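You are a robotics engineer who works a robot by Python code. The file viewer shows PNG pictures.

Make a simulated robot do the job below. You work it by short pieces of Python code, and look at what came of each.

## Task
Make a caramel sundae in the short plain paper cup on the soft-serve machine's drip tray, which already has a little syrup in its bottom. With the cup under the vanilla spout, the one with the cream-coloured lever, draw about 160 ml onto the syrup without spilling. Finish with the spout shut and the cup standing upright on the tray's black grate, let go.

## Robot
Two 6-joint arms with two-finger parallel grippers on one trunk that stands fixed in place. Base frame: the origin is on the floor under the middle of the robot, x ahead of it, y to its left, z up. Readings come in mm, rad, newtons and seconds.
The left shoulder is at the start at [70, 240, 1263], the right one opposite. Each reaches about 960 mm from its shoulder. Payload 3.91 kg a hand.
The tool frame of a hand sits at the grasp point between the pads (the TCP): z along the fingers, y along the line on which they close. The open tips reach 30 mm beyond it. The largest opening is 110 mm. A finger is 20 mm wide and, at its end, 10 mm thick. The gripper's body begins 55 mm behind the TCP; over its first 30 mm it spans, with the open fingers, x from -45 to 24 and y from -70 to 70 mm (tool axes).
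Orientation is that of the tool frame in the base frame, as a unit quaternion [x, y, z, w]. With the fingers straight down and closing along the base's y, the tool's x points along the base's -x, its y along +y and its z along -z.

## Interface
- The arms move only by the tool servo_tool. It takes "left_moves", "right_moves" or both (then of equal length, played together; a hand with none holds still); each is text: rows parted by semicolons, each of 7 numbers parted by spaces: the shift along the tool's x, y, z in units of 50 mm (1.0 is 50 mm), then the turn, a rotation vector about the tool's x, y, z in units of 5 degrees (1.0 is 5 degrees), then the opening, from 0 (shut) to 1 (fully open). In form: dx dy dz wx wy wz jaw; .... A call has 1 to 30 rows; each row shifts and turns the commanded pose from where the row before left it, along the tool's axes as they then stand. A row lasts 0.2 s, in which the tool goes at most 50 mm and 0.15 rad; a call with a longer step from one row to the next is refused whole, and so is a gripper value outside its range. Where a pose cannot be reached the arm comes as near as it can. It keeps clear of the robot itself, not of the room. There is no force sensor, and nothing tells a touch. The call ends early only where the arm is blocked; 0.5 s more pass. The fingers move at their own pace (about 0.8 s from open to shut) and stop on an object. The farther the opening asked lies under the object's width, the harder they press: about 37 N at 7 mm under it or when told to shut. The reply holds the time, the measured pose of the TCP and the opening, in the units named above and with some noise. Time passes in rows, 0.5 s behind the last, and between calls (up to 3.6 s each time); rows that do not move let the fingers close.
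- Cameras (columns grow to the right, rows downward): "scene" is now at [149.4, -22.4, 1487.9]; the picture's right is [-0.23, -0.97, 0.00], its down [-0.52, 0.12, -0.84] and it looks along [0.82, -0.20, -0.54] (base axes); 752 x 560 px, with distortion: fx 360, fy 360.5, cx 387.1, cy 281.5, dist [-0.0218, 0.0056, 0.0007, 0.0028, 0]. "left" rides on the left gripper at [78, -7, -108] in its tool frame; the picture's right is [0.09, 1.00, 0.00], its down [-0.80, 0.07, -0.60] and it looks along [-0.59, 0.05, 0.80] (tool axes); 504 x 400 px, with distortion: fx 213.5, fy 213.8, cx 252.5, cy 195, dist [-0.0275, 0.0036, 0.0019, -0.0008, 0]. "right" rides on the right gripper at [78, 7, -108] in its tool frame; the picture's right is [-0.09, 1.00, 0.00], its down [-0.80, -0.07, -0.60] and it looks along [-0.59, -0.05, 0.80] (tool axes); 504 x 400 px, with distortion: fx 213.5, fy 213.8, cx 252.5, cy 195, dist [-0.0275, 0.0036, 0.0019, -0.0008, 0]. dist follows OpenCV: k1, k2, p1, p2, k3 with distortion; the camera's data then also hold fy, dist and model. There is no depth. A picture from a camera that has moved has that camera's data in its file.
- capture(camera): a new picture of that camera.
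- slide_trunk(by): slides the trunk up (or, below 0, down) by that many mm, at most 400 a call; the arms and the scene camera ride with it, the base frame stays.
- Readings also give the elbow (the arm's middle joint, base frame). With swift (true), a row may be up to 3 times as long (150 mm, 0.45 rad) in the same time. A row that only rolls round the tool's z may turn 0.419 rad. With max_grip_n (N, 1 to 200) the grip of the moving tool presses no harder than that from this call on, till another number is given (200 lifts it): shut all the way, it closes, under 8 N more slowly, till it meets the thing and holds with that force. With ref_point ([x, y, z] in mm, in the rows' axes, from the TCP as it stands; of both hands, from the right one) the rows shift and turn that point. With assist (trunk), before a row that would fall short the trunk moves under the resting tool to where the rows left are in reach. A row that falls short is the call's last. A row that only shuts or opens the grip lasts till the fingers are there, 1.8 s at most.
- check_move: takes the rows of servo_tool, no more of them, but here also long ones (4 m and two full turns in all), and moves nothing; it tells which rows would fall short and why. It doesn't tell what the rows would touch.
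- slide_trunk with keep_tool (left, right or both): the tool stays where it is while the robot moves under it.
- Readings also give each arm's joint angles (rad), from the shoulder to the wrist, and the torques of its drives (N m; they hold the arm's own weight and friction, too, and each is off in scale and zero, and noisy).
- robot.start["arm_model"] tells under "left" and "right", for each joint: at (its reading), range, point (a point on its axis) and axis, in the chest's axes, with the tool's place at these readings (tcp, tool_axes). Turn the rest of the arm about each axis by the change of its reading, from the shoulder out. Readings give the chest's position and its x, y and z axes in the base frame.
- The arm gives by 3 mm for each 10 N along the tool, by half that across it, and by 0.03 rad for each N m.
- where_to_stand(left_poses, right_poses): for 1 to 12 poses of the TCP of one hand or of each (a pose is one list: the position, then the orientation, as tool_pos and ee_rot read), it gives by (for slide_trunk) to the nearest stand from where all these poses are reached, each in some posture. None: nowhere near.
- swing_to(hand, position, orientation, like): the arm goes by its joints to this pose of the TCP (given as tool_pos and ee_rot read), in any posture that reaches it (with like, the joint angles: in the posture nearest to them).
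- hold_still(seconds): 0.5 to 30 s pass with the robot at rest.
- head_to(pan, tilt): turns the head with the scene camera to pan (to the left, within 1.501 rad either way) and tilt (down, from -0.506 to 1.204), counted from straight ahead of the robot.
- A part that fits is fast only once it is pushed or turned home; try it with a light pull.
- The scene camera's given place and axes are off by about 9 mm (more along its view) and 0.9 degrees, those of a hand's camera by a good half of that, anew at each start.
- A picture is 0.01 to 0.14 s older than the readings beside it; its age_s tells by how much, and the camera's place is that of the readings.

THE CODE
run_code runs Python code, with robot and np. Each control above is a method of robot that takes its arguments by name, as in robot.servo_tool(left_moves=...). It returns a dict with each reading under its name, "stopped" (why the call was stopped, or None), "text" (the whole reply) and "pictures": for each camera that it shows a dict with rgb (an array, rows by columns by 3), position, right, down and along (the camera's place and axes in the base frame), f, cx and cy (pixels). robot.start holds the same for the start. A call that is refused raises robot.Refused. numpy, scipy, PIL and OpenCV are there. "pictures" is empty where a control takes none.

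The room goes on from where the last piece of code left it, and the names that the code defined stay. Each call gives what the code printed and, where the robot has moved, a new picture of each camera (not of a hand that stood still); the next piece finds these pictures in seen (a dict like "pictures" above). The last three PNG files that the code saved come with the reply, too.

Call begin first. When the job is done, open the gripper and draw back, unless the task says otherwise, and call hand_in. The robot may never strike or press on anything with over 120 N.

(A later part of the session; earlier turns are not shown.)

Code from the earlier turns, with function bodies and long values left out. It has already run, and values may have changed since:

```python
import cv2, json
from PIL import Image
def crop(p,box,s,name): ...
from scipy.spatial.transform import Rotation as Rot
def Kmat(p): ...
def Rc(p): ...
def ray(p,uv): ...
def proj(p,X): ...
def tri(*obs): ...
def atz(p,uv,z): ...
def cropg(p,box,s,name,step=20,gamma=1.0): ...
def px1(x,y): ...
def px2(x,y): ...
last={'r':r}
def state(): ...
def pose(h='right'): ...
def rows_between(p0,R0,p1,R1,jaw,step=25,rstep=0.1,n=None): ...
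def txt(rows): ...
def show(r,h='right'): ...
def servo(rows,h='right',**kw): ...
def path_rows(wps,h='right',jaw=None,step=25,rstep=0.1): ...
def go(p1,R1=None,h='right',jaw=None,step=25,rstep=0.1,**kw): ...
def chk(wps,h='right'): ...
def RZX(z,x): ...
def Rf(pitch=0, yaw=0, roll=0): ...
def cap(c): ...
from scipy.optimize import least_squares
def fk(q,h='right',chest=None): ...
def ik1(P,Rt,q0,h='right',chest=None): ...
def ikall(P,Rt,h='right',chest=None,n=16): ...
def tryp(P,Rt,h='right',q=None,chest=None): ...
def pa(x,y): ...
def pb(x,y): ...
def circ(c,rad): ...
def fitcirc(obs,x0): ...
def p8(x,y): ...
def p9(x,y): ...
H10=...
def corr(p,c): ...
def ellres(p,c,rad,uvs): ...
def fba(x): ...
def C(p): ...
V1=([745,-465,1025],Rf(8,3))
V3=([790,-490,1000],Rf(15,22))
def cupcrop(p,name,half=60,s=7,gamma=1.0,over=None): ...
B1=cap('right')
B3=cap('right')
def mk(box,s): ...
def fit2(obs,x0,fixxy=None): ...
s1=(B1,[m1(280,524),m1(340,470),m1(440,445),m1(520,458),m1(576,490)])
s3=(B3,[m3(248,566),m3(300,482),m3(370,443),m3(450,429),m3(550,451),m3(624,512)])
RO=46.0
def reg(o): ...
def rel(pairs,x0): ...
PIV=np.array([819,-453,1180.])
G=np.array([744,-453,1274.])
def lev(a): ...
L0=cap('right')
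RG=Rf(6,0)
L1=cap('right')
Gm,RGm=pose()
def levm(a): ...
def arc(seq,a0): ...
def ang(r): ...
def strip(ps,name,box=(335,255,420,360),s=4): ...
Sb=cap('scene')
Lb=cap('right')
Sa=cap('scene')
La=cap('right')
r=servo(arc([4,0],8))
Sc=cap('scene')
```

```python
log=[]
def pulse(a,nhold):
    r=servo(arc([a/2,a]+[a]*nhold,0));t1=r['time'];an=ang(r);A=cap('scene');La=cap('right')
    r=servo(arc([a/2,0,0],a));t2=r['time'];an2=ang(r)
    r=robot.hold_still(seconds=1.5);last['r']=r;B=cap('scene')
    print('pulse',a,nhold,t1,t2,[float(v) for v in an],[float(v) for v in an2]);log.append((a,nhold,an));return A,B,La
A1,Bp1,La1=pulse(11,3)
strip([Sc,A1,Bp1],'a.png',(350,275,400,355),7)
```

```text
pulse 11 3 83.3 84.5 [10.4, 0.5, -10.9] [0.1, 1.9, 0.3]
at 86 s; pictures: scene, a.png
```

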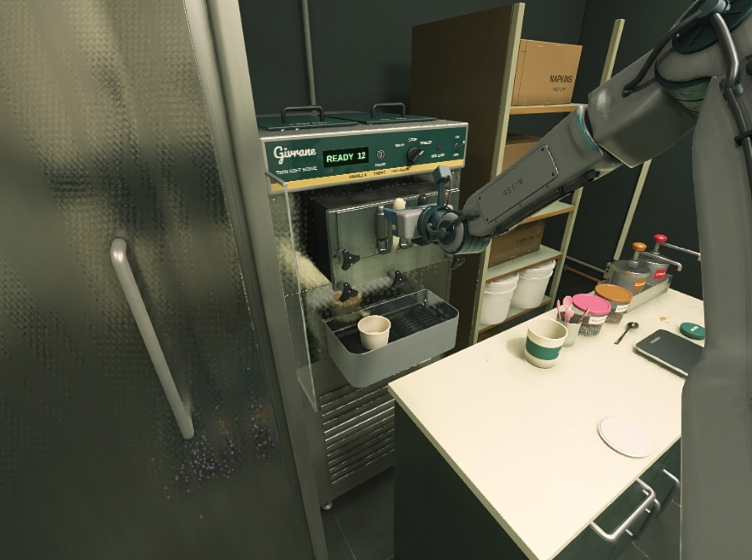

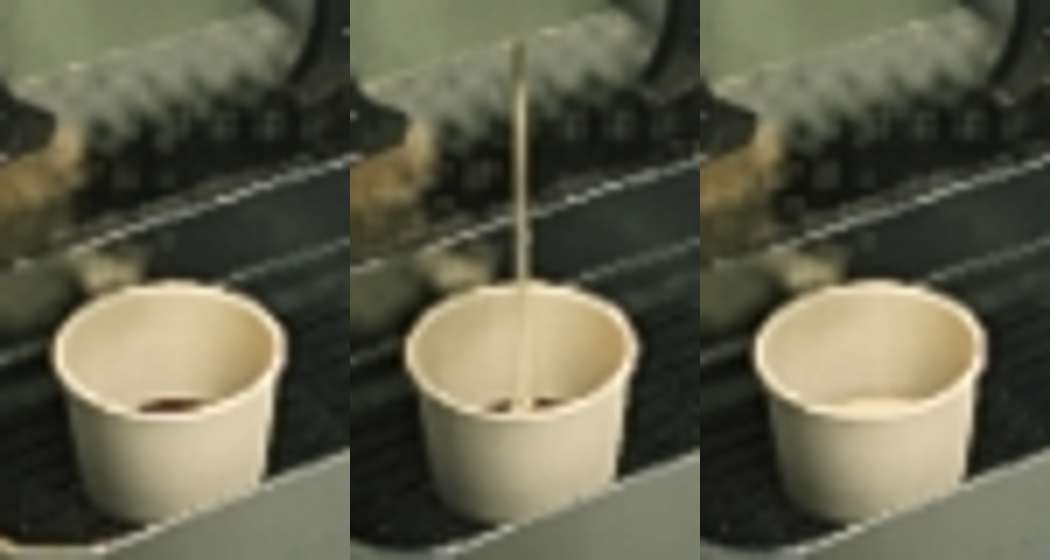

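```python
A2,Bp2,La2=pulse(14,15)
strip([Bp1,A2,Bp2],'a.png',(350,275,400,355),7)
```

```text
pulse 14 15 89.5 90.7 [13.1, 1.2, -13.7] [-0.4, 0.4, -0.0]
at 92 s; pictures: scene, a.png
```

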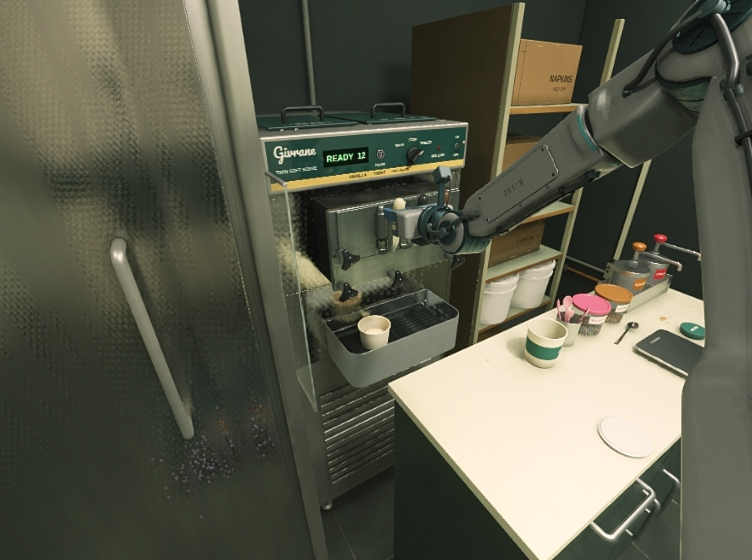

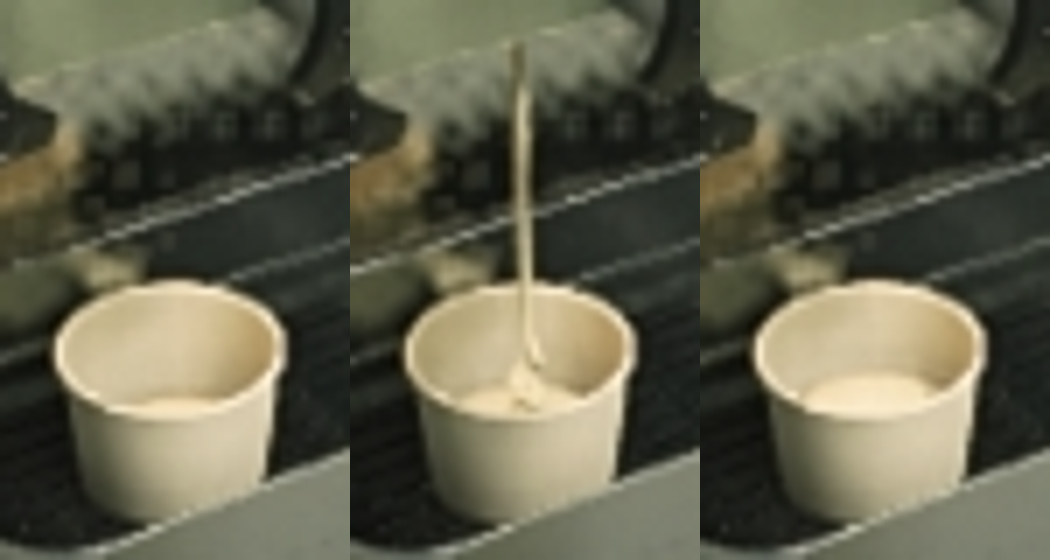

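```python
def rad(d): return 37+(52-d)*6.2/52
def vol(d): 
    h=52-d;return np.pi*h*(37**2+37*rad(d)+rad(d)**2)/3/1000
def avg(n=8,cam='scene'):
    ps=[cap(cam) for i in range(n)];p=dict(ps[0]);p['rgb']=np.mean([q['rgb'] for q in ps],0).round().astype(np.uint8);return p
def prof(p,u0=373,u1=377,v0=310,v1=340): return p['rgb'][v0:v1,u0:u1].astype(float).mean(1).mean(1)
for nm,p in (('Sb',Sb),('Sc',Sc),('p1',Bp1),('p2',Bp2)): print(nm,prof(p).round().astype(int))
q=C(Bp2)
c=np.array([860,-450,928.]);
for d in (0,10,18.5,30,40,52):
    e=proj(q,circ(c-[0,0,d],rad(d)));print(d,round(vol(d)),e[:,1].min())
e=proj(q,circ(c,46));print(e.min(0),e.max(0))
```

```text
Sb [ 44  37  36  32  40 150 216 192 191 191 192 193 195 196 193 192 190 188 187 183 181 183  87  84 218 182 182 184 184 183]
Sc [ 42  37  37  32  42 166 215 194 192 192 195 193 195 196 193 193 192 190 189 186 186 192  66  80 218 178 180 182 182 181]
p1 [ 43  37  36  30  45 181 212 193 192 191 194 194 195 195 194 193 190 190 188 186 175 171 208 221 211 174 178 180 179 181]
p2 [ 43  37  37  31  47 188 210 193 193 193 194 193 193 193 189 186 187 183 197 218 221 224 227 229 211 174 178 181 180 180]
0 263 315.541026208594
10 206 318.6951785298772
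18.5 160 321.35844888162677
30 101 324.9359654584499
40 54 328.0230215990976
52 0 331.6985367609933
[357.128 314.998] [390.586 334.322]
at 92 s; pictures: none, as the robot has not moved
```

```python
A3,Bp3,La3=pulse(14,22)
strip([Bp2,A3,Bp3],'a.png',(350,275,400,355),7)
print(prof(Bp3).round().astype(int))
```

```text
pulse 14 22 97.0 98.2 [11.9, 0.6, -14.0] [0.3, 0.3, 0.1]
[ 43  37  37  32  42 168 214 194 191 191 193 192 193 193 189 187 187 185 197 216 220 223 226 229 212 172 178 181 181 182]
at 100 s; pictures: scene, a.png
```

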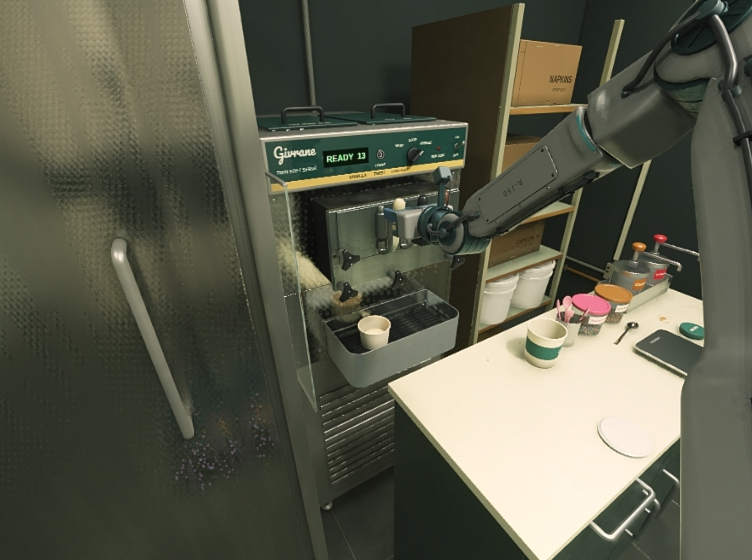

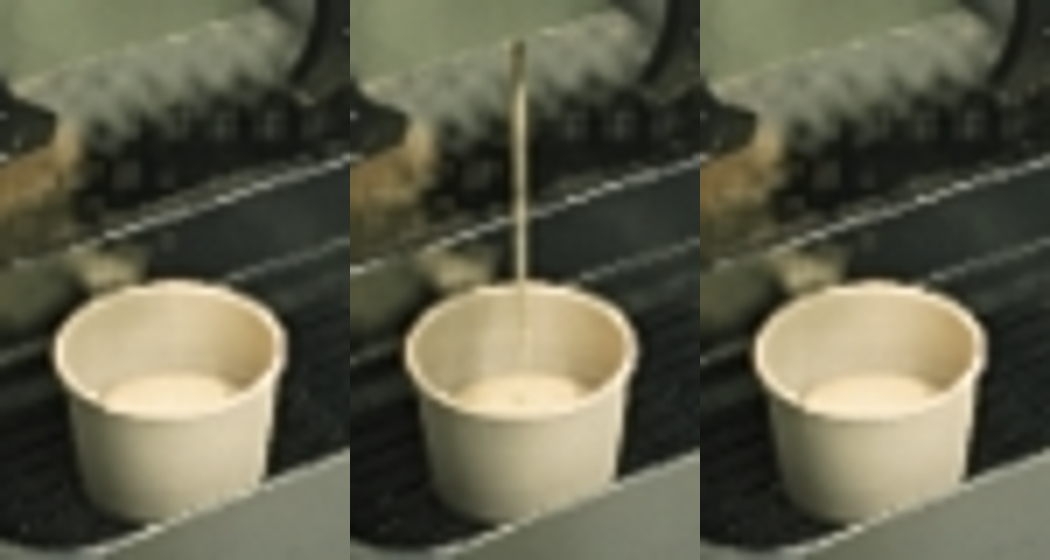

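```python
Ln=cap('right')
strip([Lb,La2,La3,Ln],'b.png',(190,0,330,250),2)
r=robot.hold_still(seconds=3);last['r']=r
Bp3b=avg();print(prof(Bp3b).round().astype(int))
strip([Bp2,Bp3,Bp3b],'a.png',(350,300,400,355),7)
```

```text
[ 43  37  37  32  42 164 214 194 192 192 193 193 193 193 189 187 187 185 197 216 220 224 226 229 213 172 178 181 181 181]
at 103 s; pictures: scene, b.png, a.png
```

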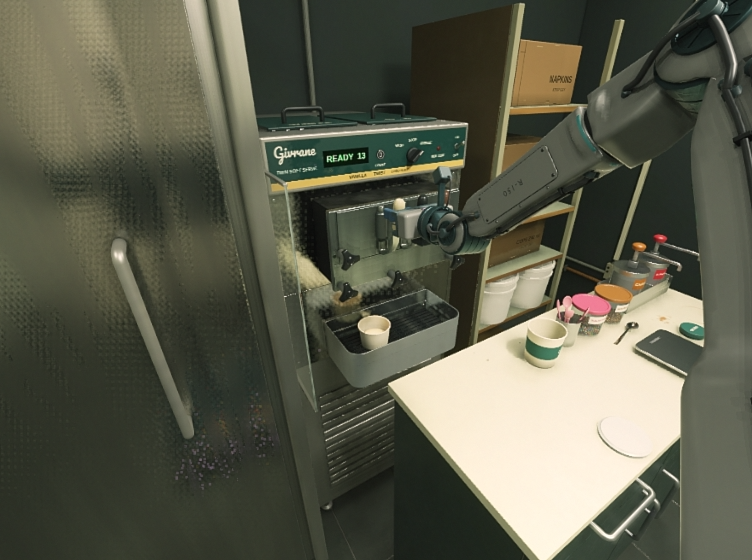

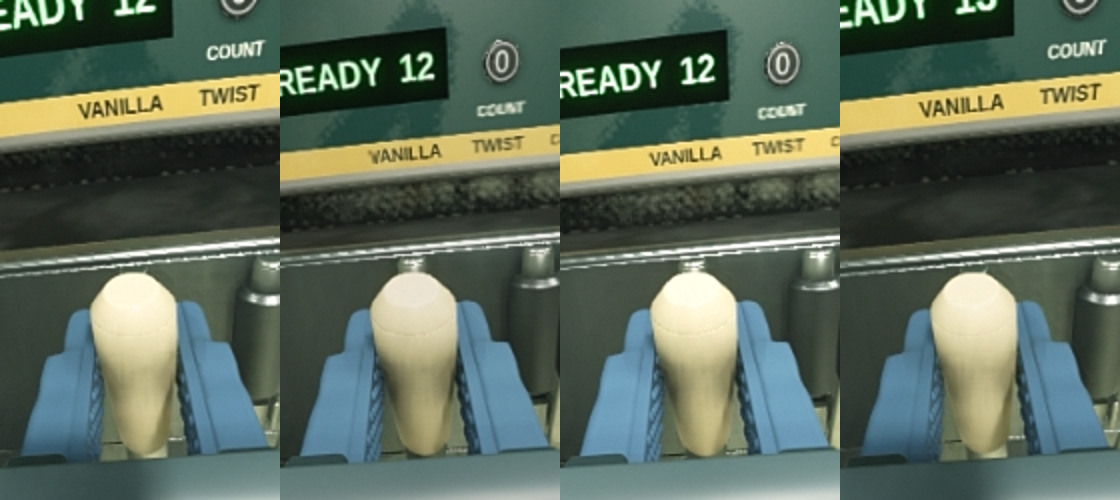

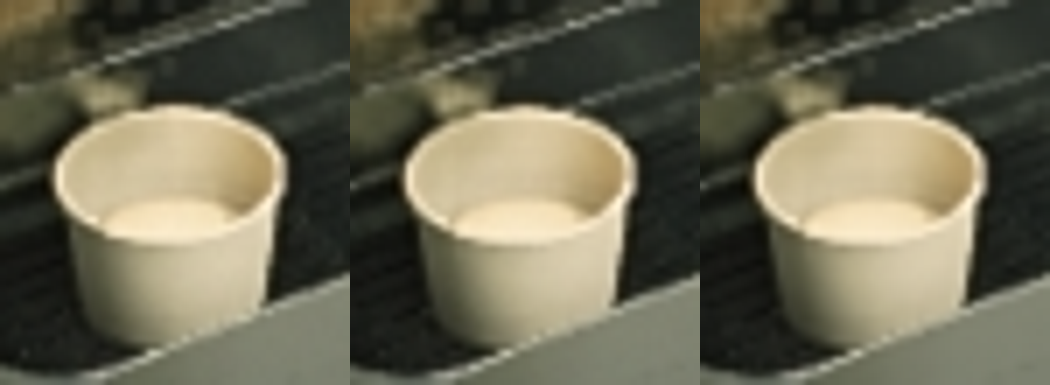

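```python
def release():
    r=servo([[0,0,0,0,0,0,0.35]]*2)
    servo(path_rows([([665,-453,1274],Rf(3,0))],step=20));show(last['r'])
def lookcup():
    r=robot.slide_trunk(by=1087-last['r']['chest position'][2]);last['r']=r
    servo(path_rows([([690,-455,1040],Rf(5,0)),V1],jaw=1.0));a=avg(4,'right')
    go(*V3);b=avg(4,'right');return a,b
release();Lr=cap('right');cropg(Lr,(130,40,440,250),3,'c.png')
D1,D3=lookcup()
bx1=cupcrop(D1,'a.png');bx3=cupcrop(D3,'b.png')
```

```text
t 105.2 stop None pos [666.0, -453.0, 1274.7] x [ 0.055 -0.001  0.998] z [ 0.998 -0.001 -0.055] open 38.8 
  q [-0.438, 2.292, 0.0, 1.984, -0.442, -0.724, -0.471] elbow [204.4, -551.2, 1507.2] tau [14.1, 12.28, 1.01, -4.58, -0.19, -1.03, -0.12] chest 1269.3
t 112.0 stop None pos [793.7, -489.8, 998.8] x [0.24  0.096 0.966] z [ 0.897  0.359 -0.258] open 110.1 
  q [-0.922, 2.485, 0.0, 1.311, -1.529, -0.677, 0.74] elbow [339.6, -487.4, 1270.0] tau [20.77, 8.88, 0.79, -7.65, 0.61, -1.02, -0.08] chest 1088.4
a.png (195, 127, 315, 247)
b.png (190, 122, 310, 242)
at 112 s; pictures: scene, right, left, c.png, a.png, b.png
```

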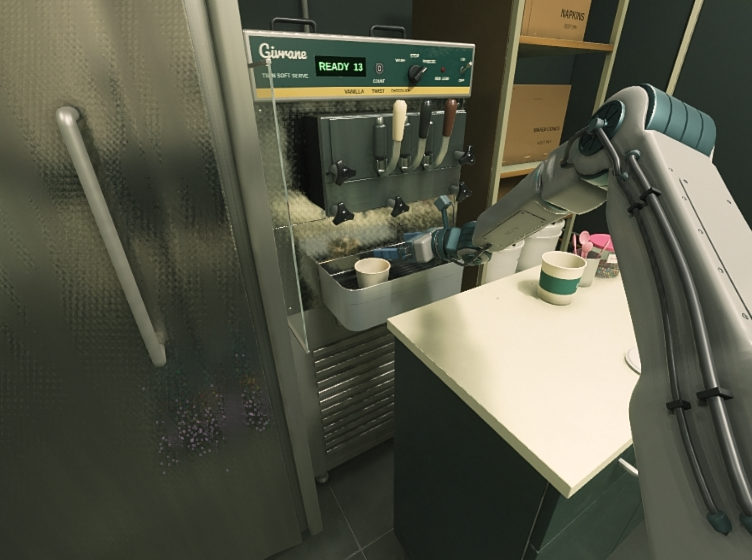

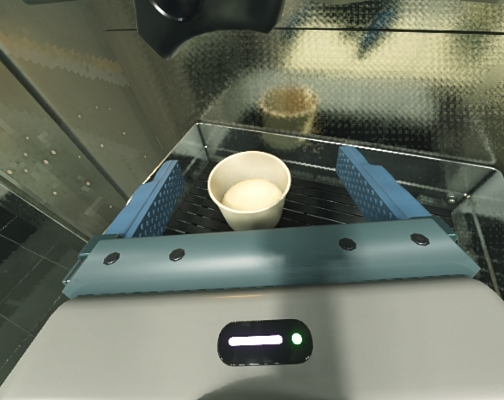

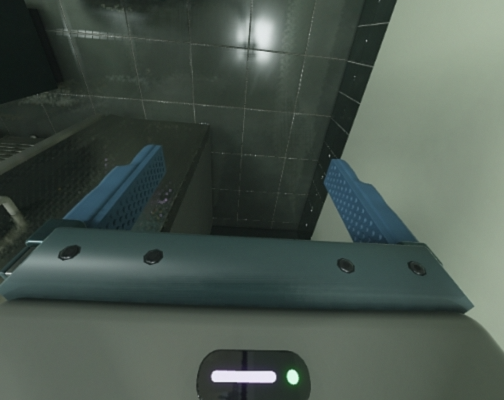

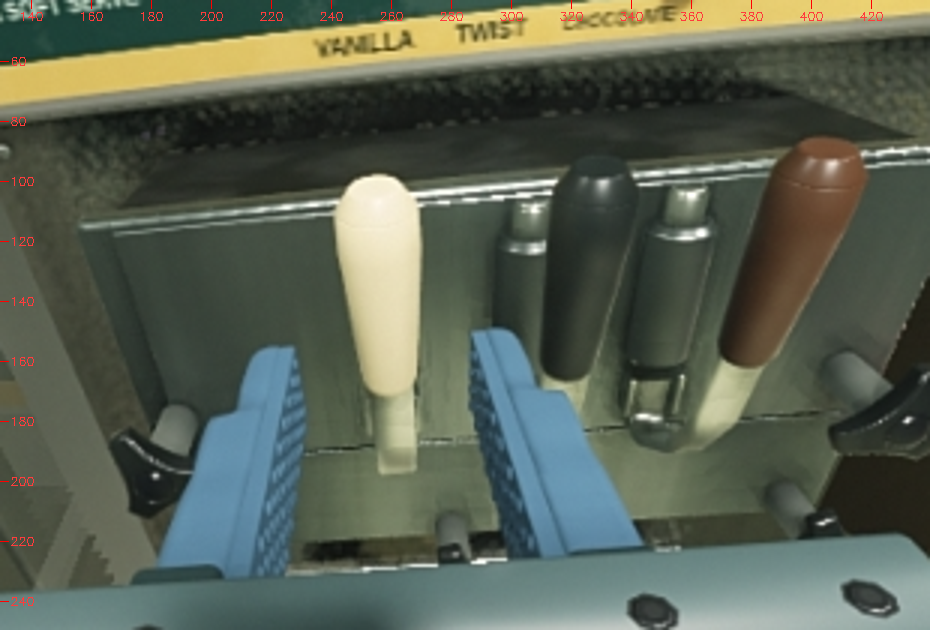

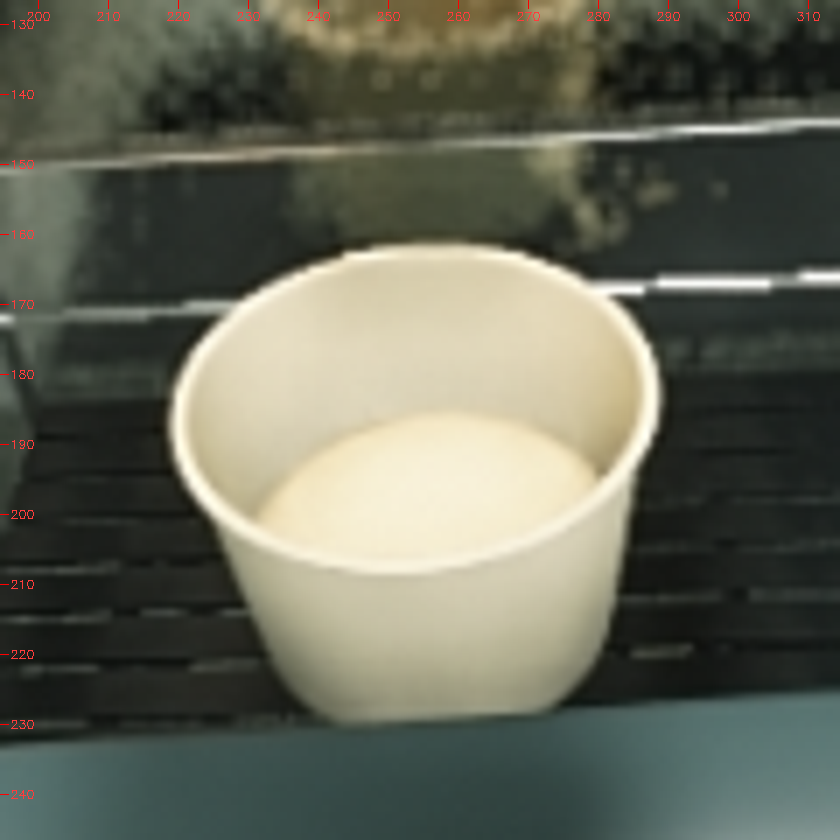

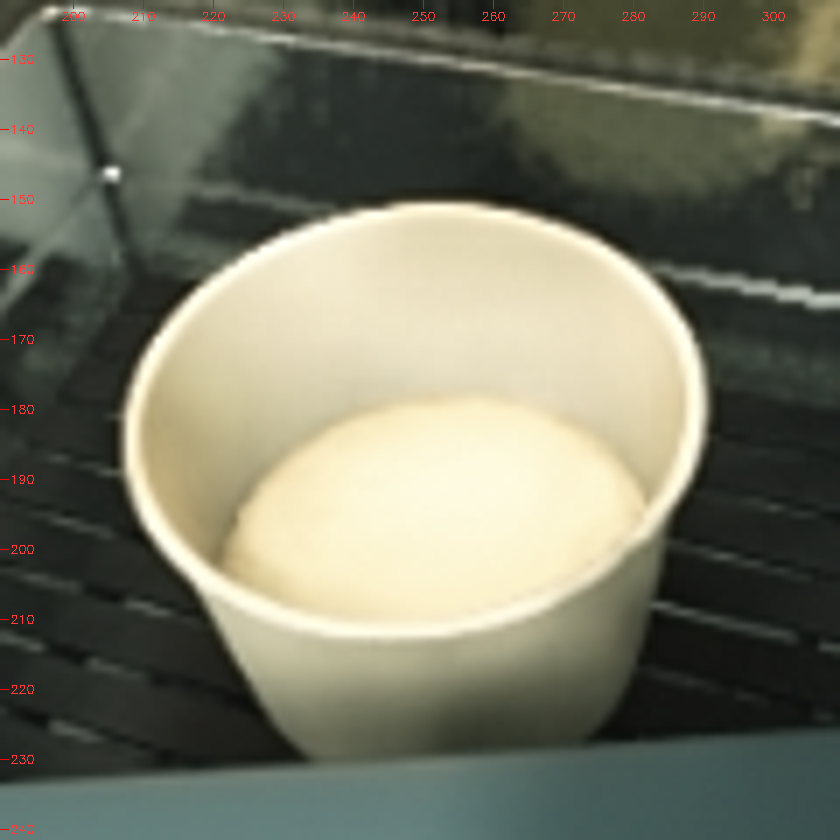

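```python
def autorim(p,c0=(860,-450,928)):
    # register outer rim on the upper/side silhouette + front rim
    g=p['rgb'].astype(np.float32).mean(2);from scipy.ndimage import map_coordinates
    c=np.array(c0,float)
    for it in range(3):
        e=proj(C(p),circ(c,RO))[::12];m=e.mean(0);U=[]
        for a in e:
            n=(a-m)/np.linalg.norm(a-m)
            if n[1]>0.35: continue
            t=np.arange(-3.5,3.5,.1);v=map_coordinates(g,[a[1]+t*n[1],a[0]+t*n[0]],order=1)
            d=np.gradient(np.convolve(v,np.ones(7)/7,'same'));d[:5]=0;d[-5:]=0;U.append(a+n*t[d.argmin()])
        U=np.array(U)
        s=least_squares(lambda x:np.array(ellres(C(p),x+c,RO,U)),np.zeros(3)+.1,loss='soft_l1',f_scale=.3);c=c+s.x
    return c
m1,m3=mk(bx1,7),mk(bx3,7)
e1=(D1,[m1(255,523),m1(300,465),m1(370,425),m1(450,411),m1(530,424),m1(600,468)])
e3=(D3,[m3(222,560),m3(240,512),m3(330,428),m3(400,402),m3(470,395),m3(560,418),m3(620,465),m3(647,510)])
cb1,cb3,cd1,cd3=[autorim(p) for p in (B1,B3,D1,D3)];print(cb1,cb3,cd1,cd3)
def depth(o,c):
    s=least_squares(lambda x:np.array(ellres(C(o[0]),c-[0,0,x[0]],rad(x[0]),np.array(o[1]))),[30.]);return s.x[0].round(1),vol(s.x[0]).round(),s.fun.round(1)
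print('syrup',depth(s1,cb1),depth(s3,cb3))
print('now',depth(e1,cd1),depth(e3,cd3));print(*rel([(e1,cd1),(e3,cd3)],[40,38]))
def enh(p,box,name,s=7,lo=150,hi=255):
    a=np.clip((p['rgb'].astype(float)-lo)/(hi-lo),0,1)*255;q=dict(p);q['rgb']=a.astype(np.uint8);cropg(q,box,s,name,step=10)
enh(D3,bx3,'b.png');
strip([A1,A2,A3],'a.png',(360,300,390,345),12)
```

```text
[ 861.889 -448.438  926.858] [ 861.299 -448.929  924.123] [ 860.031 -449.346  926.452] [ 860.162 -450.232  924.255]
syrup (np.float64(51.9), np.float64(0.0), array([-0.1,  0.1, -0. , -0.1,  0.1])) (np.float64(51.8), np.float64(1.0), array([ 0.1,  0.3, -0. , -0.2, -0.3,  0.3]))
now (np.float64(40.2), np.float64(53.0), array([-0.7, -0.9, -0.3,  0.1,  0.6,  1.3])) (np.float64(41.0), np.float64(49.0), array([ 0.2, -0.2, -0.6, -0.3,  0.1,  0.3,  0.4,  0.6]))
[41.419 38.879] [-0.69 -0.57  0.04  0.52  0.87  1.39 -0.18 -0.49 -0.69 -0.42 -0.01  0.13  0.09  0.22]
at 112 s; pictures: b.png, a.png
```

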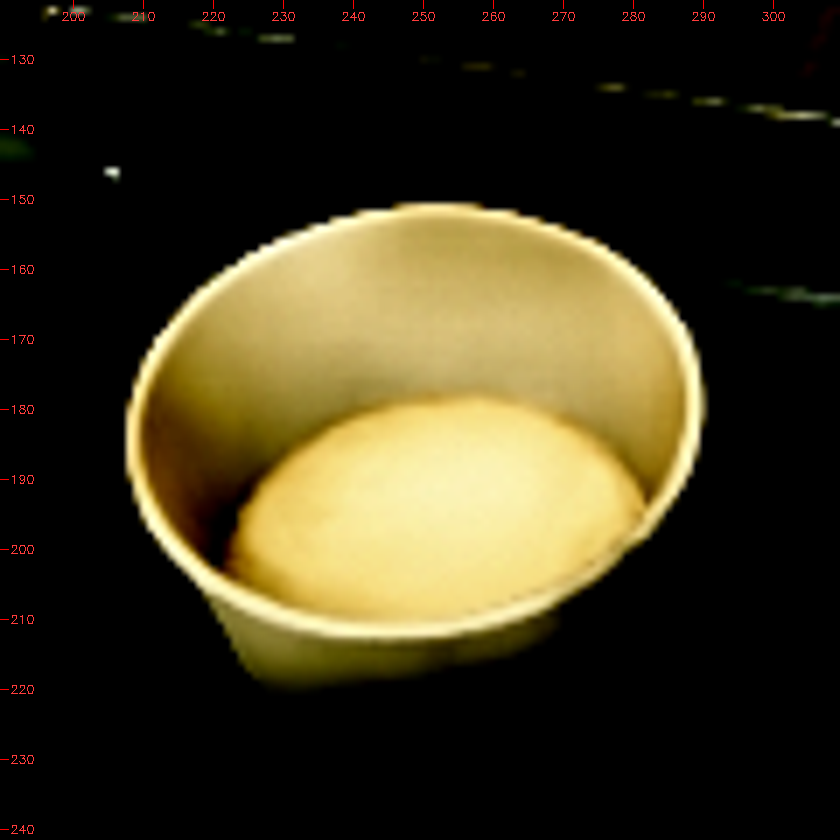

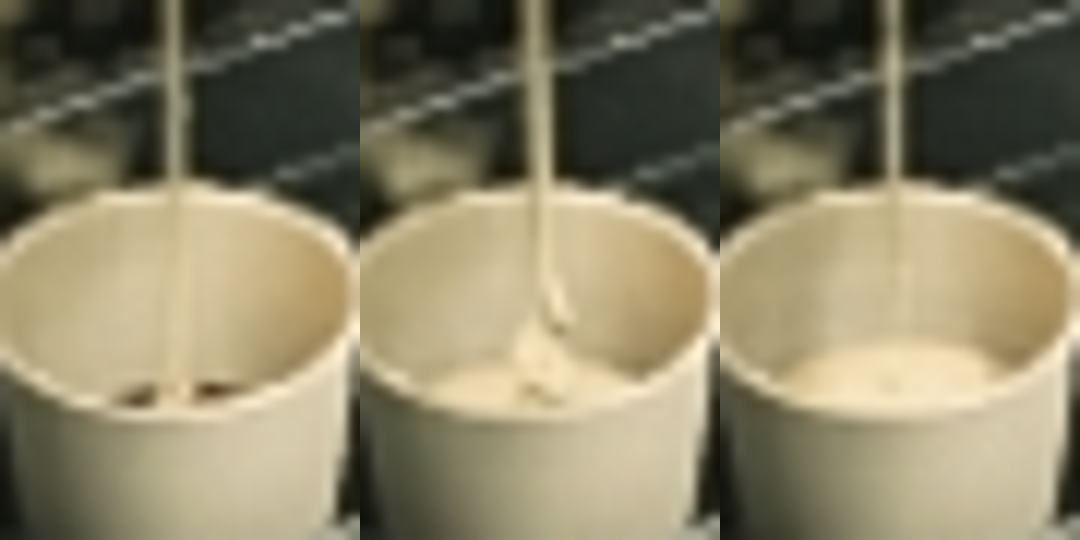

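```python
def tolever():
    servo(path_rows([V1,([670,-453,1060],Rf(3,0)),([660,-453,1090],Rf(0,0))]))
    r=robot.slide_trunk(by=1270-last['r']['chest position'][2]);last['r']=r
    go([700,-453,1276],RG,jaw=0.35)
    go([720,-453,1275],RG,step=10)
    return cap('right')
Lx=tolever();cropg(Lx,(130,40,390,250),4,'a.png')
```

```text
t 120.3 stop None pos [700.9, -452.6, 1275.9] x [ 0.106 -0.     0.994] z [ 0.994 -0.003 -0.106] open 38.1 
  q [-0.504, 2.416, 0.0, 1.881, -0.429, -0.665, -0.34] elbow [231.7, -515.0, 1525.8] tau [16.04, 11.11, 0.6, -6.03, -0.16, -1.07, -0.13] chest 1266.6
t 121.2 stop None pos [718.5, -453.2, 1276.5] x [0.106 0.002 0.994] z [ 0.994  0.004 -0.106] open 38.1 
  q [-0.548, 2.459, 0.0, 1.822, -0.468, -0.656, -0.255] elbow [254.6, -497.4, 1527.4] tau [16.58, 10.42, 0.63, -6.38, -0.11, -1.09, -0.02] chest 1266.6
at 121 s; pictures: scene, right, left, a.png
```

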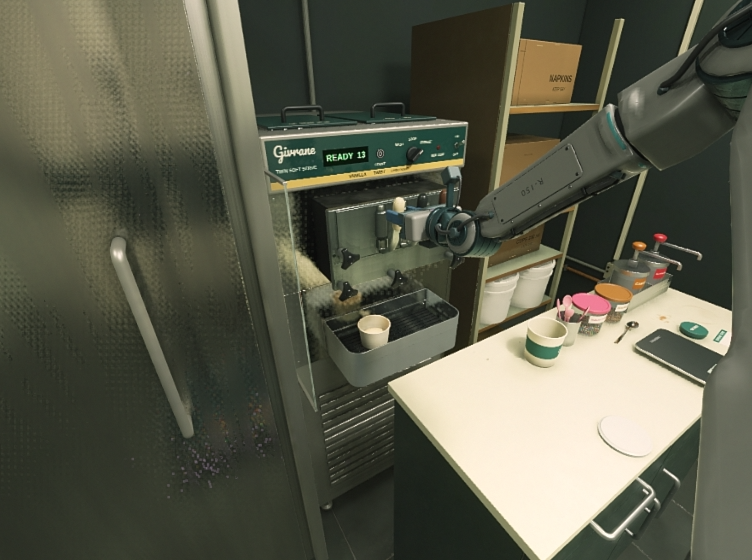

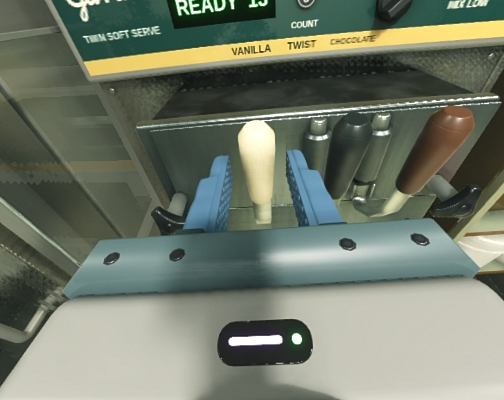

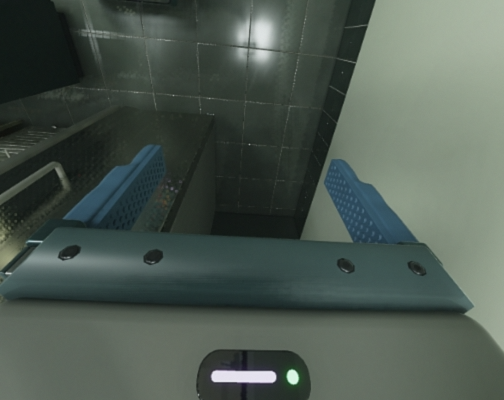

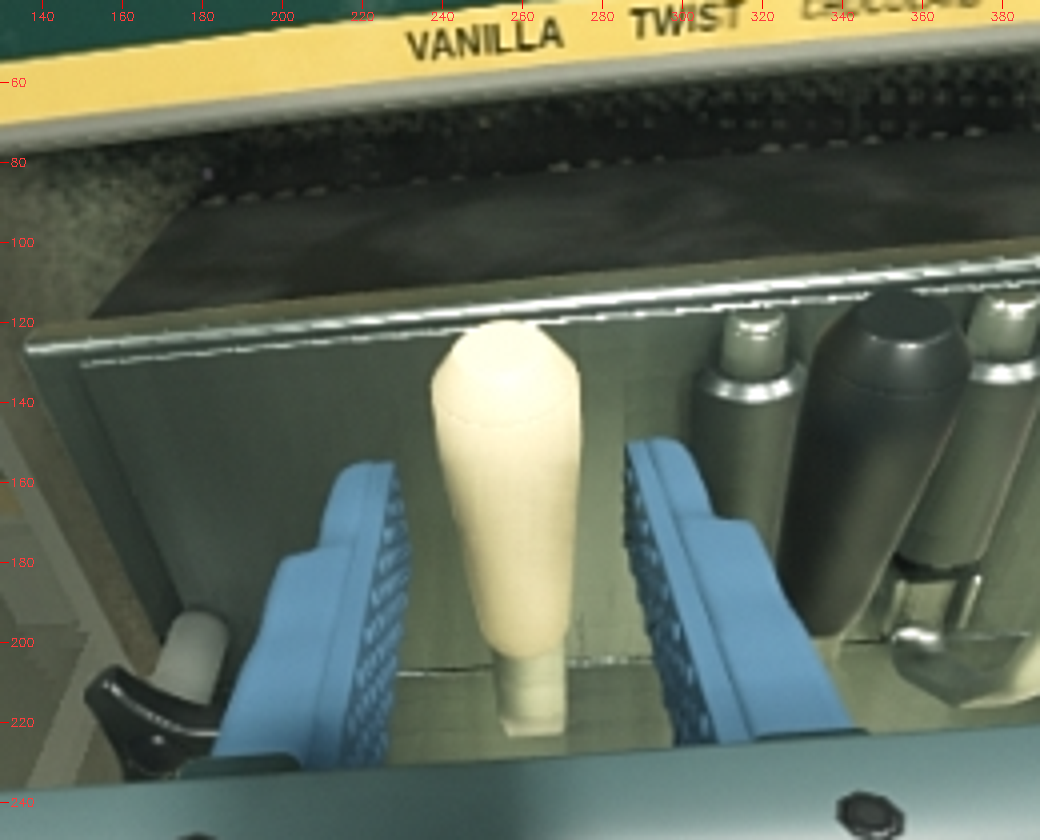

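```python
go([742,-453,1274],RG,step=10)
r=servo([[0,0,0,0,0,0,0.0]]*2,max_grip_n=35);show(r)
Gm,RGm=pose()
def watch(a,n,dt=0.5,after=3):
    ps=[cap('scene')];ts=[last['r']['time']]
    try:
        r=servo(arc([a/2,a],0));ps.append(cap('scene'));ts.append(r['time']);an=[ang(r)[0]]
        for i in range(n):
            r=robot.hold_still(seconds=dt);last['r']=r;ps.append(cap('scene'));ts.append(r['time']);an.append(ang(r)[0])
    finally:
        r=servo(arc([a/2,0],a))
    ps.append(cap('scene'));ts.append(r['time']);an.append(ang(r)[0])
    for i in range(after):
        r=robot.hold_still(seconds=1.0);last['r']=r;ps.append(cap('scene'));ts.append(r['time'])
    print(ts,[float(v) for v in an]);return ps
def grid(ps,name,box=(353,278,397,350),s=5,nc=5):
    ims=[np.array(Image.fromarray(p['rgb']).crop(box).resize(((box[2]-box[0])*s,(box[3]-box[1])*s),Image.BICUBIC)) for p in ps]
    while len(ims)%nc: ims.append(0*ims[0])
    Image.fromarray(np.concatenate([np.concatenate(ims[i:i+nc],1) for i in range(0,len(ims),nc)],0)).save(name)
W1=watch(14,3);grid(W1,'a.png')
for p in (W1[0],W1[-3],W1[-1]): print(prof(p).round().astype(int))
```

```text
t 122.3 stop None pos [739.7, -454.1, 1272.3] x [0.107 0.002 0.994] z [ 0.994  0.004 -0.107] open 38.1 
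  q [-0.607, 2.515, 0.0, 1.749, -0.492, -0.653, -0.166] elbow [274.7, -480.2, 1527.9] tau [17.4, 10.24, 0.68, -6.88, 0.06, -1.19, -0.04] chest 1266.1
t 123.2 stop None pos [743.1, -454.6, 1273.0] x [0.107 0.001 0.994] z [ 0.994 -0.001 -0.107] open 23.0 
  q [-0.609, 2.52, 0.0, 1.747, -0.475, -0.656, -0.173] elbow [275.4, -479.0, 1529.8] tau [17.82, 9.56, 0.67, -6.7, -0.03, -1.16, -0.01] chest 1266.1
[123.2, 124.2, 124.8, 125.4, 126.0, 127.0, 128.0, 129.0, 130.0] [13.0, 13.0, 13.2, 13.2, 0.6]
[ 44  41  43  36  80 229 198 192 192 192 194 193 193 191 187 185 185 185 213 219 222 224 227 227 184 182 183 182 183 181]
[ 42  39  42  38  98 227 195 191 192 192 194 193 193 190 186 185 184 188 214 220 223 225 228 226 178 179 181 181 182 181]
[ 43  40  42  38 100 227 196 191 191 192 193 192 193 191 186 186 183 187 214 219 222 225 227 226 176 179 180 181 181 181]
at 130 s; pictures: scene, right, a.png
```

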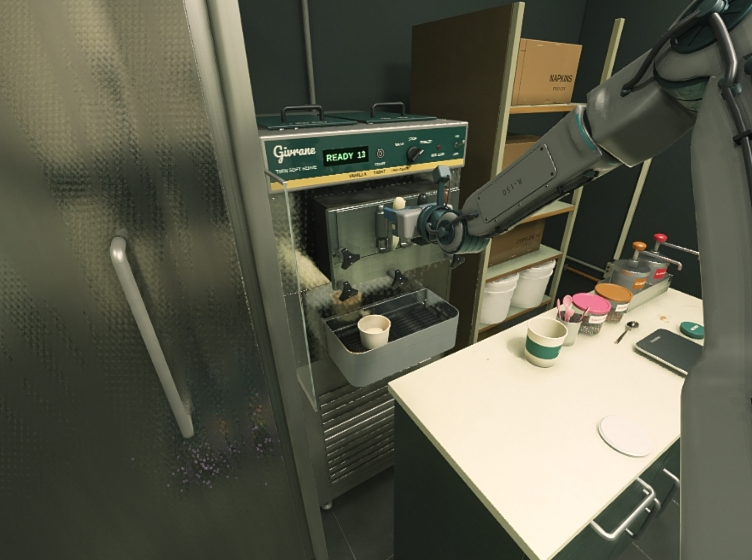

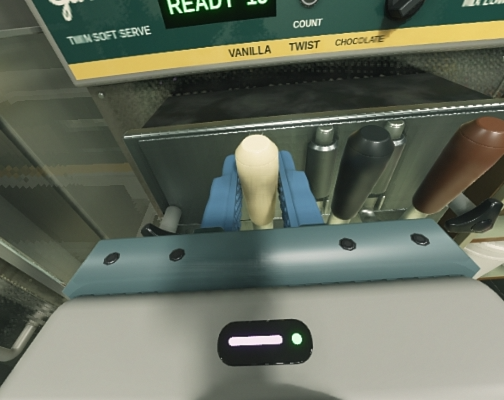

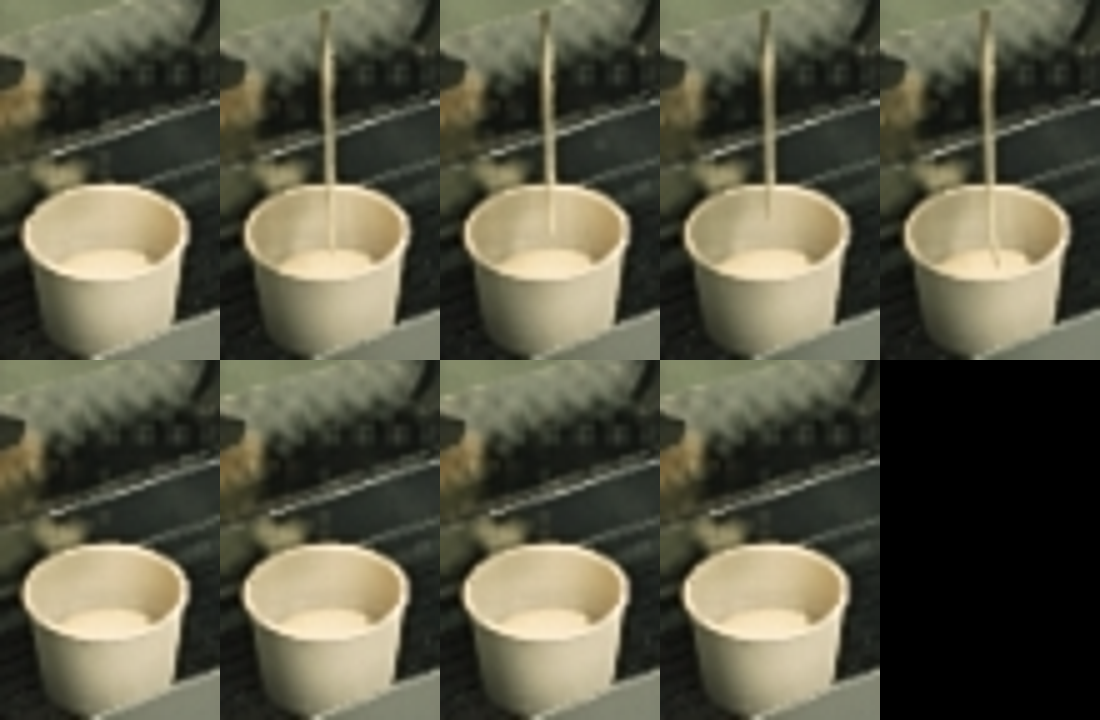

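```python
release()
E1,E3=lookcup()
bx1=cupcrop(E1,'a.png');bx3=cupcrop(E3,'b.png');enh(E3,bx3,'c.png')
```

```text
t 133.2 stop None pos [665.1, -454.3, 1273.8] x [0.054 0.    0.999] z [ 0.999  0.006 -0.054] open 38.8 
  q [-0.431, 2.283, 0.0, 1.983, -0.449, -0.714, -0.475] elbow [197.2, -551.0, 1501.6] tau [14.33, 12.43, 0.78, -4.71, -0.24, -0.99, -0.11] chest 1267.1
t 139.7 stop None pos [789.4, -490.3, 1000.4] x [0.238 0.094 0.967] z [ 0.898  0.358 -0.256] open 110.0 
  q [-0.915, 2.478, 0.0, 1.321, -1.531, -0.675, 0.731] elbow [336.2, -493.7, 1271.4] tau [20.44, 8.49, 0.61, -7.09, 0.49, -1.03, -0.03] chest 1090.2
a.png (193, 130, 313, 250)
b.png (192, 123, 312, 243)
at 140 s; pictures: scene, right, left, a.png, b.png, c.png
```

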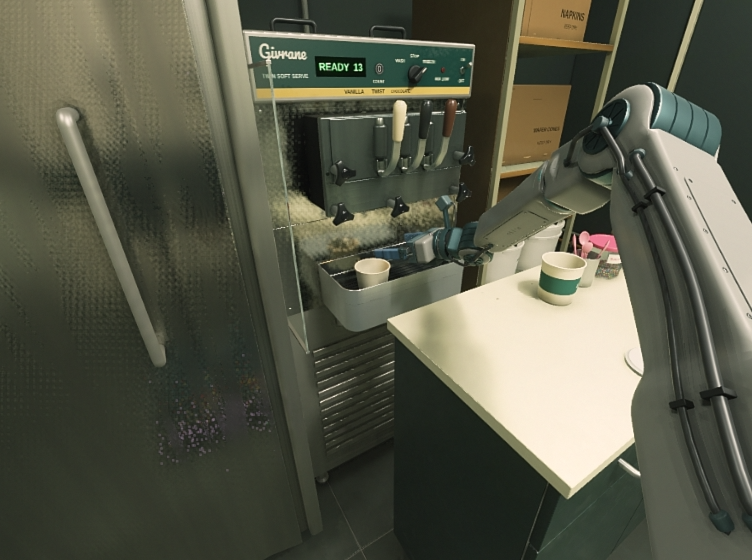

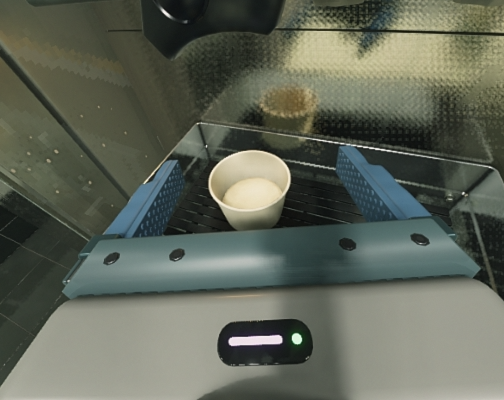

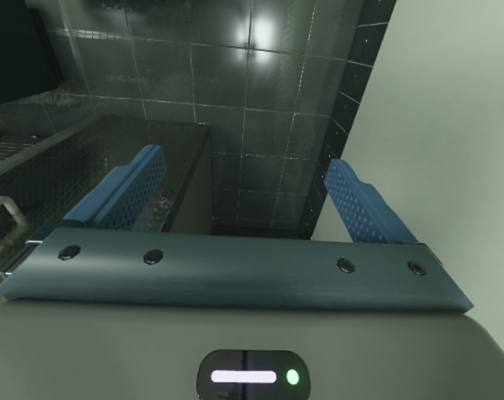

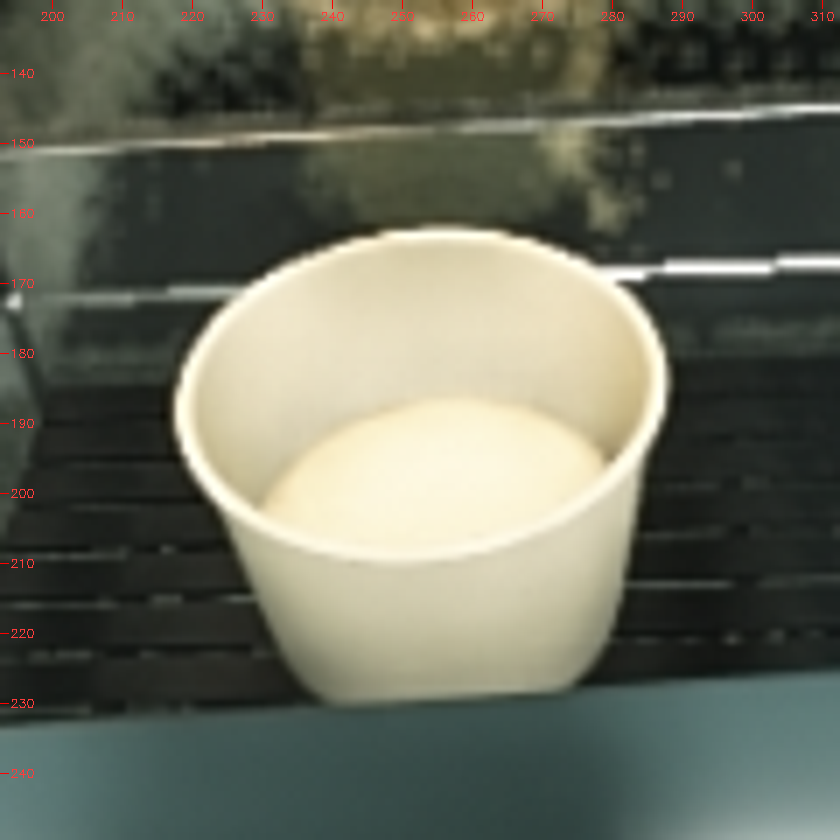

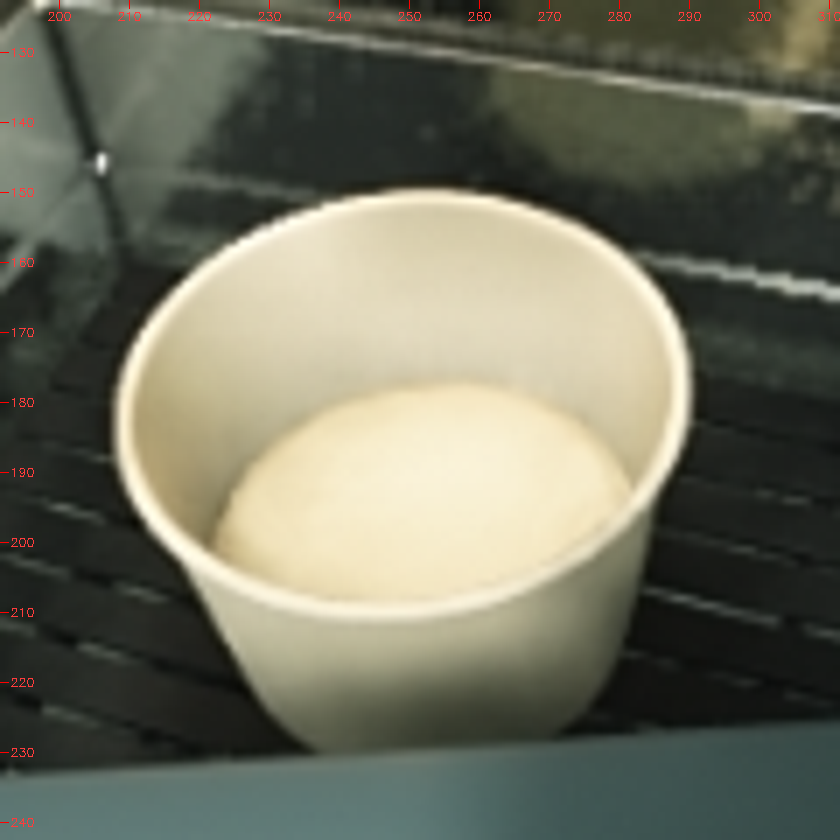

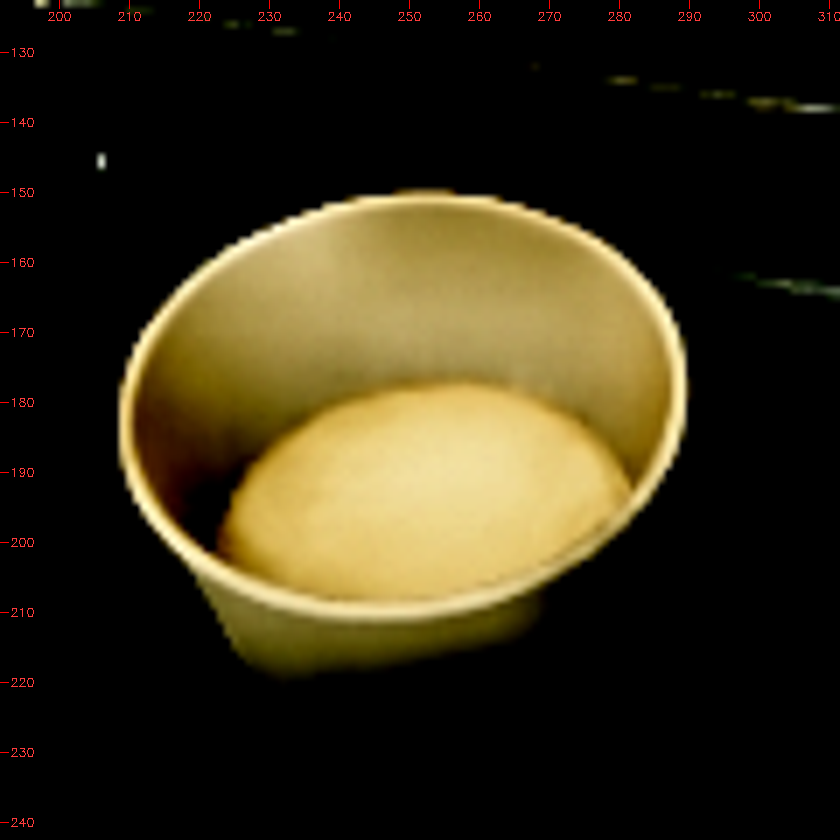

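```python
from scipy.ndimage import map_coordinates,gaussian_filter
ce1,ce3=autorim(E1),autorim(E3);print(ce1,ce3)
def samp(p,X,ch=2):
    uv=proj(C(p),X.reshape(-1,3));g=p['rgb'][...,ch].astype(float)
    return map_coordinates(g,[uv[:,1],uv[:,0]],order=1).reshape(X.shape[:-1])
def rewarp(p,c,pref,cref,box,s=5,d=36):
    # resample p onto pref's pixel grid through plane at depth d
    us,vs=np.meshgrid(box[0]+(np.arange((box[2]-box[0])*s)+.5)/s-.5,box[1]+(np.arange((box[3]-box[1])*s)+.5)/s-.5)
    q=C(pref);n=cv2.undistortPoints(np.stack([us,vs],-1).reshape(-1,1,2),Kmat(q),q['dist'])[:,0]
    D=np.c_[n,np.ones(len(n))]@Rc(q).T;X=q['position']+D*((cref[2]-d-q['position'][2])/D[:,2])[:,None]-cref+c
    return samp(p,X.reshape(us.shape+(3,)))
import matplotlib
```

```text
[ 860.653 -451.166  927.846] [ 861.285 -447.781  924.985]
Traceback (most recent call last):
  File "code46", line 13, in <module>
    import matplotlib
ModuleNotFoundError: No module named 'matplotlib'
at 140 s; pictures: none, as the robot has not moved
```

```python
def cmap(a,lo,hi): return cv2.applyColorMap((np.clip((a-lo)/(hi-lo),0,1)*255).astype(np.uint8),cv2.COLORMAP_TURBO)[...,::-1]
rowsim=[]
for (pa_,ca),(pb_,cb),box in (((D3,cd3),(E3,ce3),(210,155,290,215)),((D1,cd1),(E1,ce1),(213,155,293,215))):
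    a=rewarp(pa_,ca,pb_,cb,box);b=rewarp(pb_,cb,pb_,cb,box)
    ref=(slice(60,100),slice(150,280));k=b[ref].mean()/a[ref].mean();print(k)
    m=b.max()
    rowsim.append(np.concatenate([cmap(a*k,m-70,m),cmap(b,m-70,m),cmap(b-a*k,-10,10)],1))
Image.fromarray(np.concatenate(rowsim,0)).save('a.png')
for d in (20,25,30,35,41): print(d,proj(C(A3),[863.5,-452.5,928-d]))
```

```text
0.9550373239555995
1.0336977210511133
20 [[374.303 329.395]]
25 [[374.343 330.861]]
30 [[374.384 332.32 ]]
35 [[374.424 333.773]]
41 [[374.472 335.507]]
at 140 s; pictures: a.png
```

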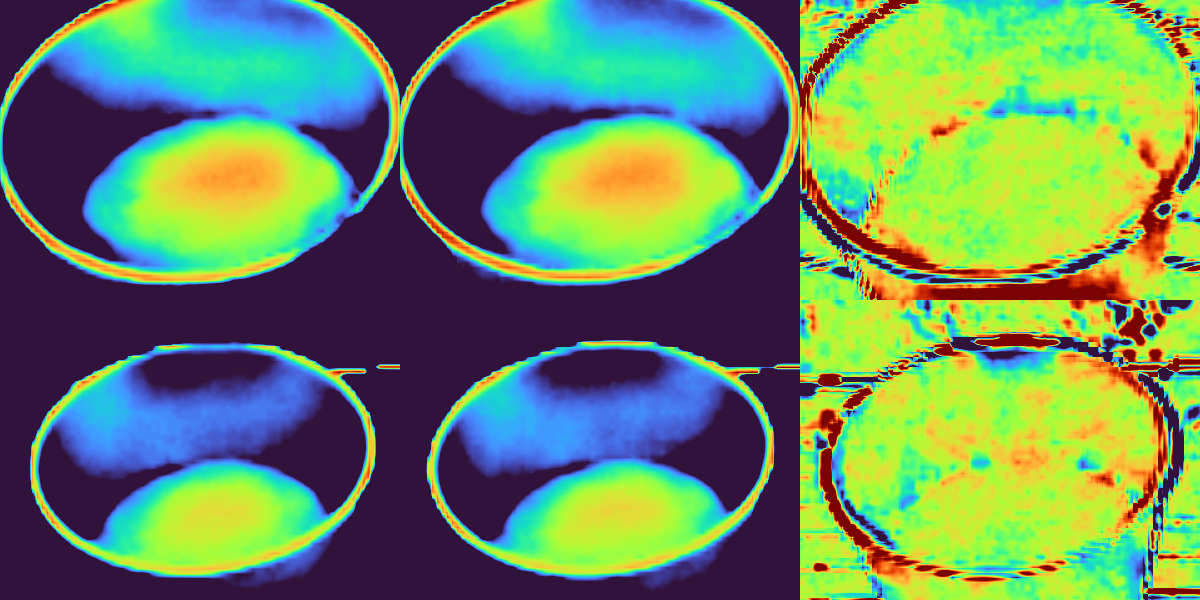

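```python
def Rlook(P,yaw,pitch,roll=0): return (P,Rf(pitch,yaw,roll))
VV=[([790,-535,1000],Rf(10,42)),([770,-480,1075],Rf(25,12)),([715,-460,975],Rf(0,3)),([690,-440,1150],Rf(20,0))]
for P,Rt in VV:
    tryp(P,Rt);cam=np.array(P)+Rt.apply([78,7,-108]);d=np.array([860,-450,895])-cam;print('   cam',cam,'elev',np.degrees(np.arctan2(-d[2],np.hypot(d[0],d[1]))),'az',np.degrees(np.arctan2(d[1],d[0])))
```

```text
[790, -535, 1000] [-1.152  2.45   0.     0.878 -1.854 -1.172  1.068] 0.0183 elbow [ 368. -501. 1200.] wrist [ 648. -657. 1035.]
   cam [ 725.709 -602.307 1095.569] elev 44.64705219509869 az 48.5970339199834
[770, -480, 1075] [-0.669  2.514  0.     1.459 -1.712 -0.288  0.989] 0.0 elbow [ 293. -481. 1338.] wrist [ 602. -516. 1155.]
   cam [ 707.957 -500.344 1191.335] elev 61.60993807201837 az 18.32058636305345
[715, -460, 975] [-0.884  2.451  0.     1.762 -0.67  -1.031 -0.11 ] 0.0 elbow [ 328. -501. 1275.] wrist [ 525. -470.  975.]
   cam [ 607.514 -472.643 1053.   ] elev 31.93433328936709 az 5.124526730168577
[690, -440, 1150] [-0.345  2.497  0.     1.841  0.007 -0.268 -0.652] 0.0 elbow [ 201. -486. 1392.] wrist [ 511. -440. 1215.]
   cam [ 615.191 -447.    1260.234] elev 56.16484856955748 az -0.7020925388444655
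at 140 s; pictures: none, as the robot has not moved
```

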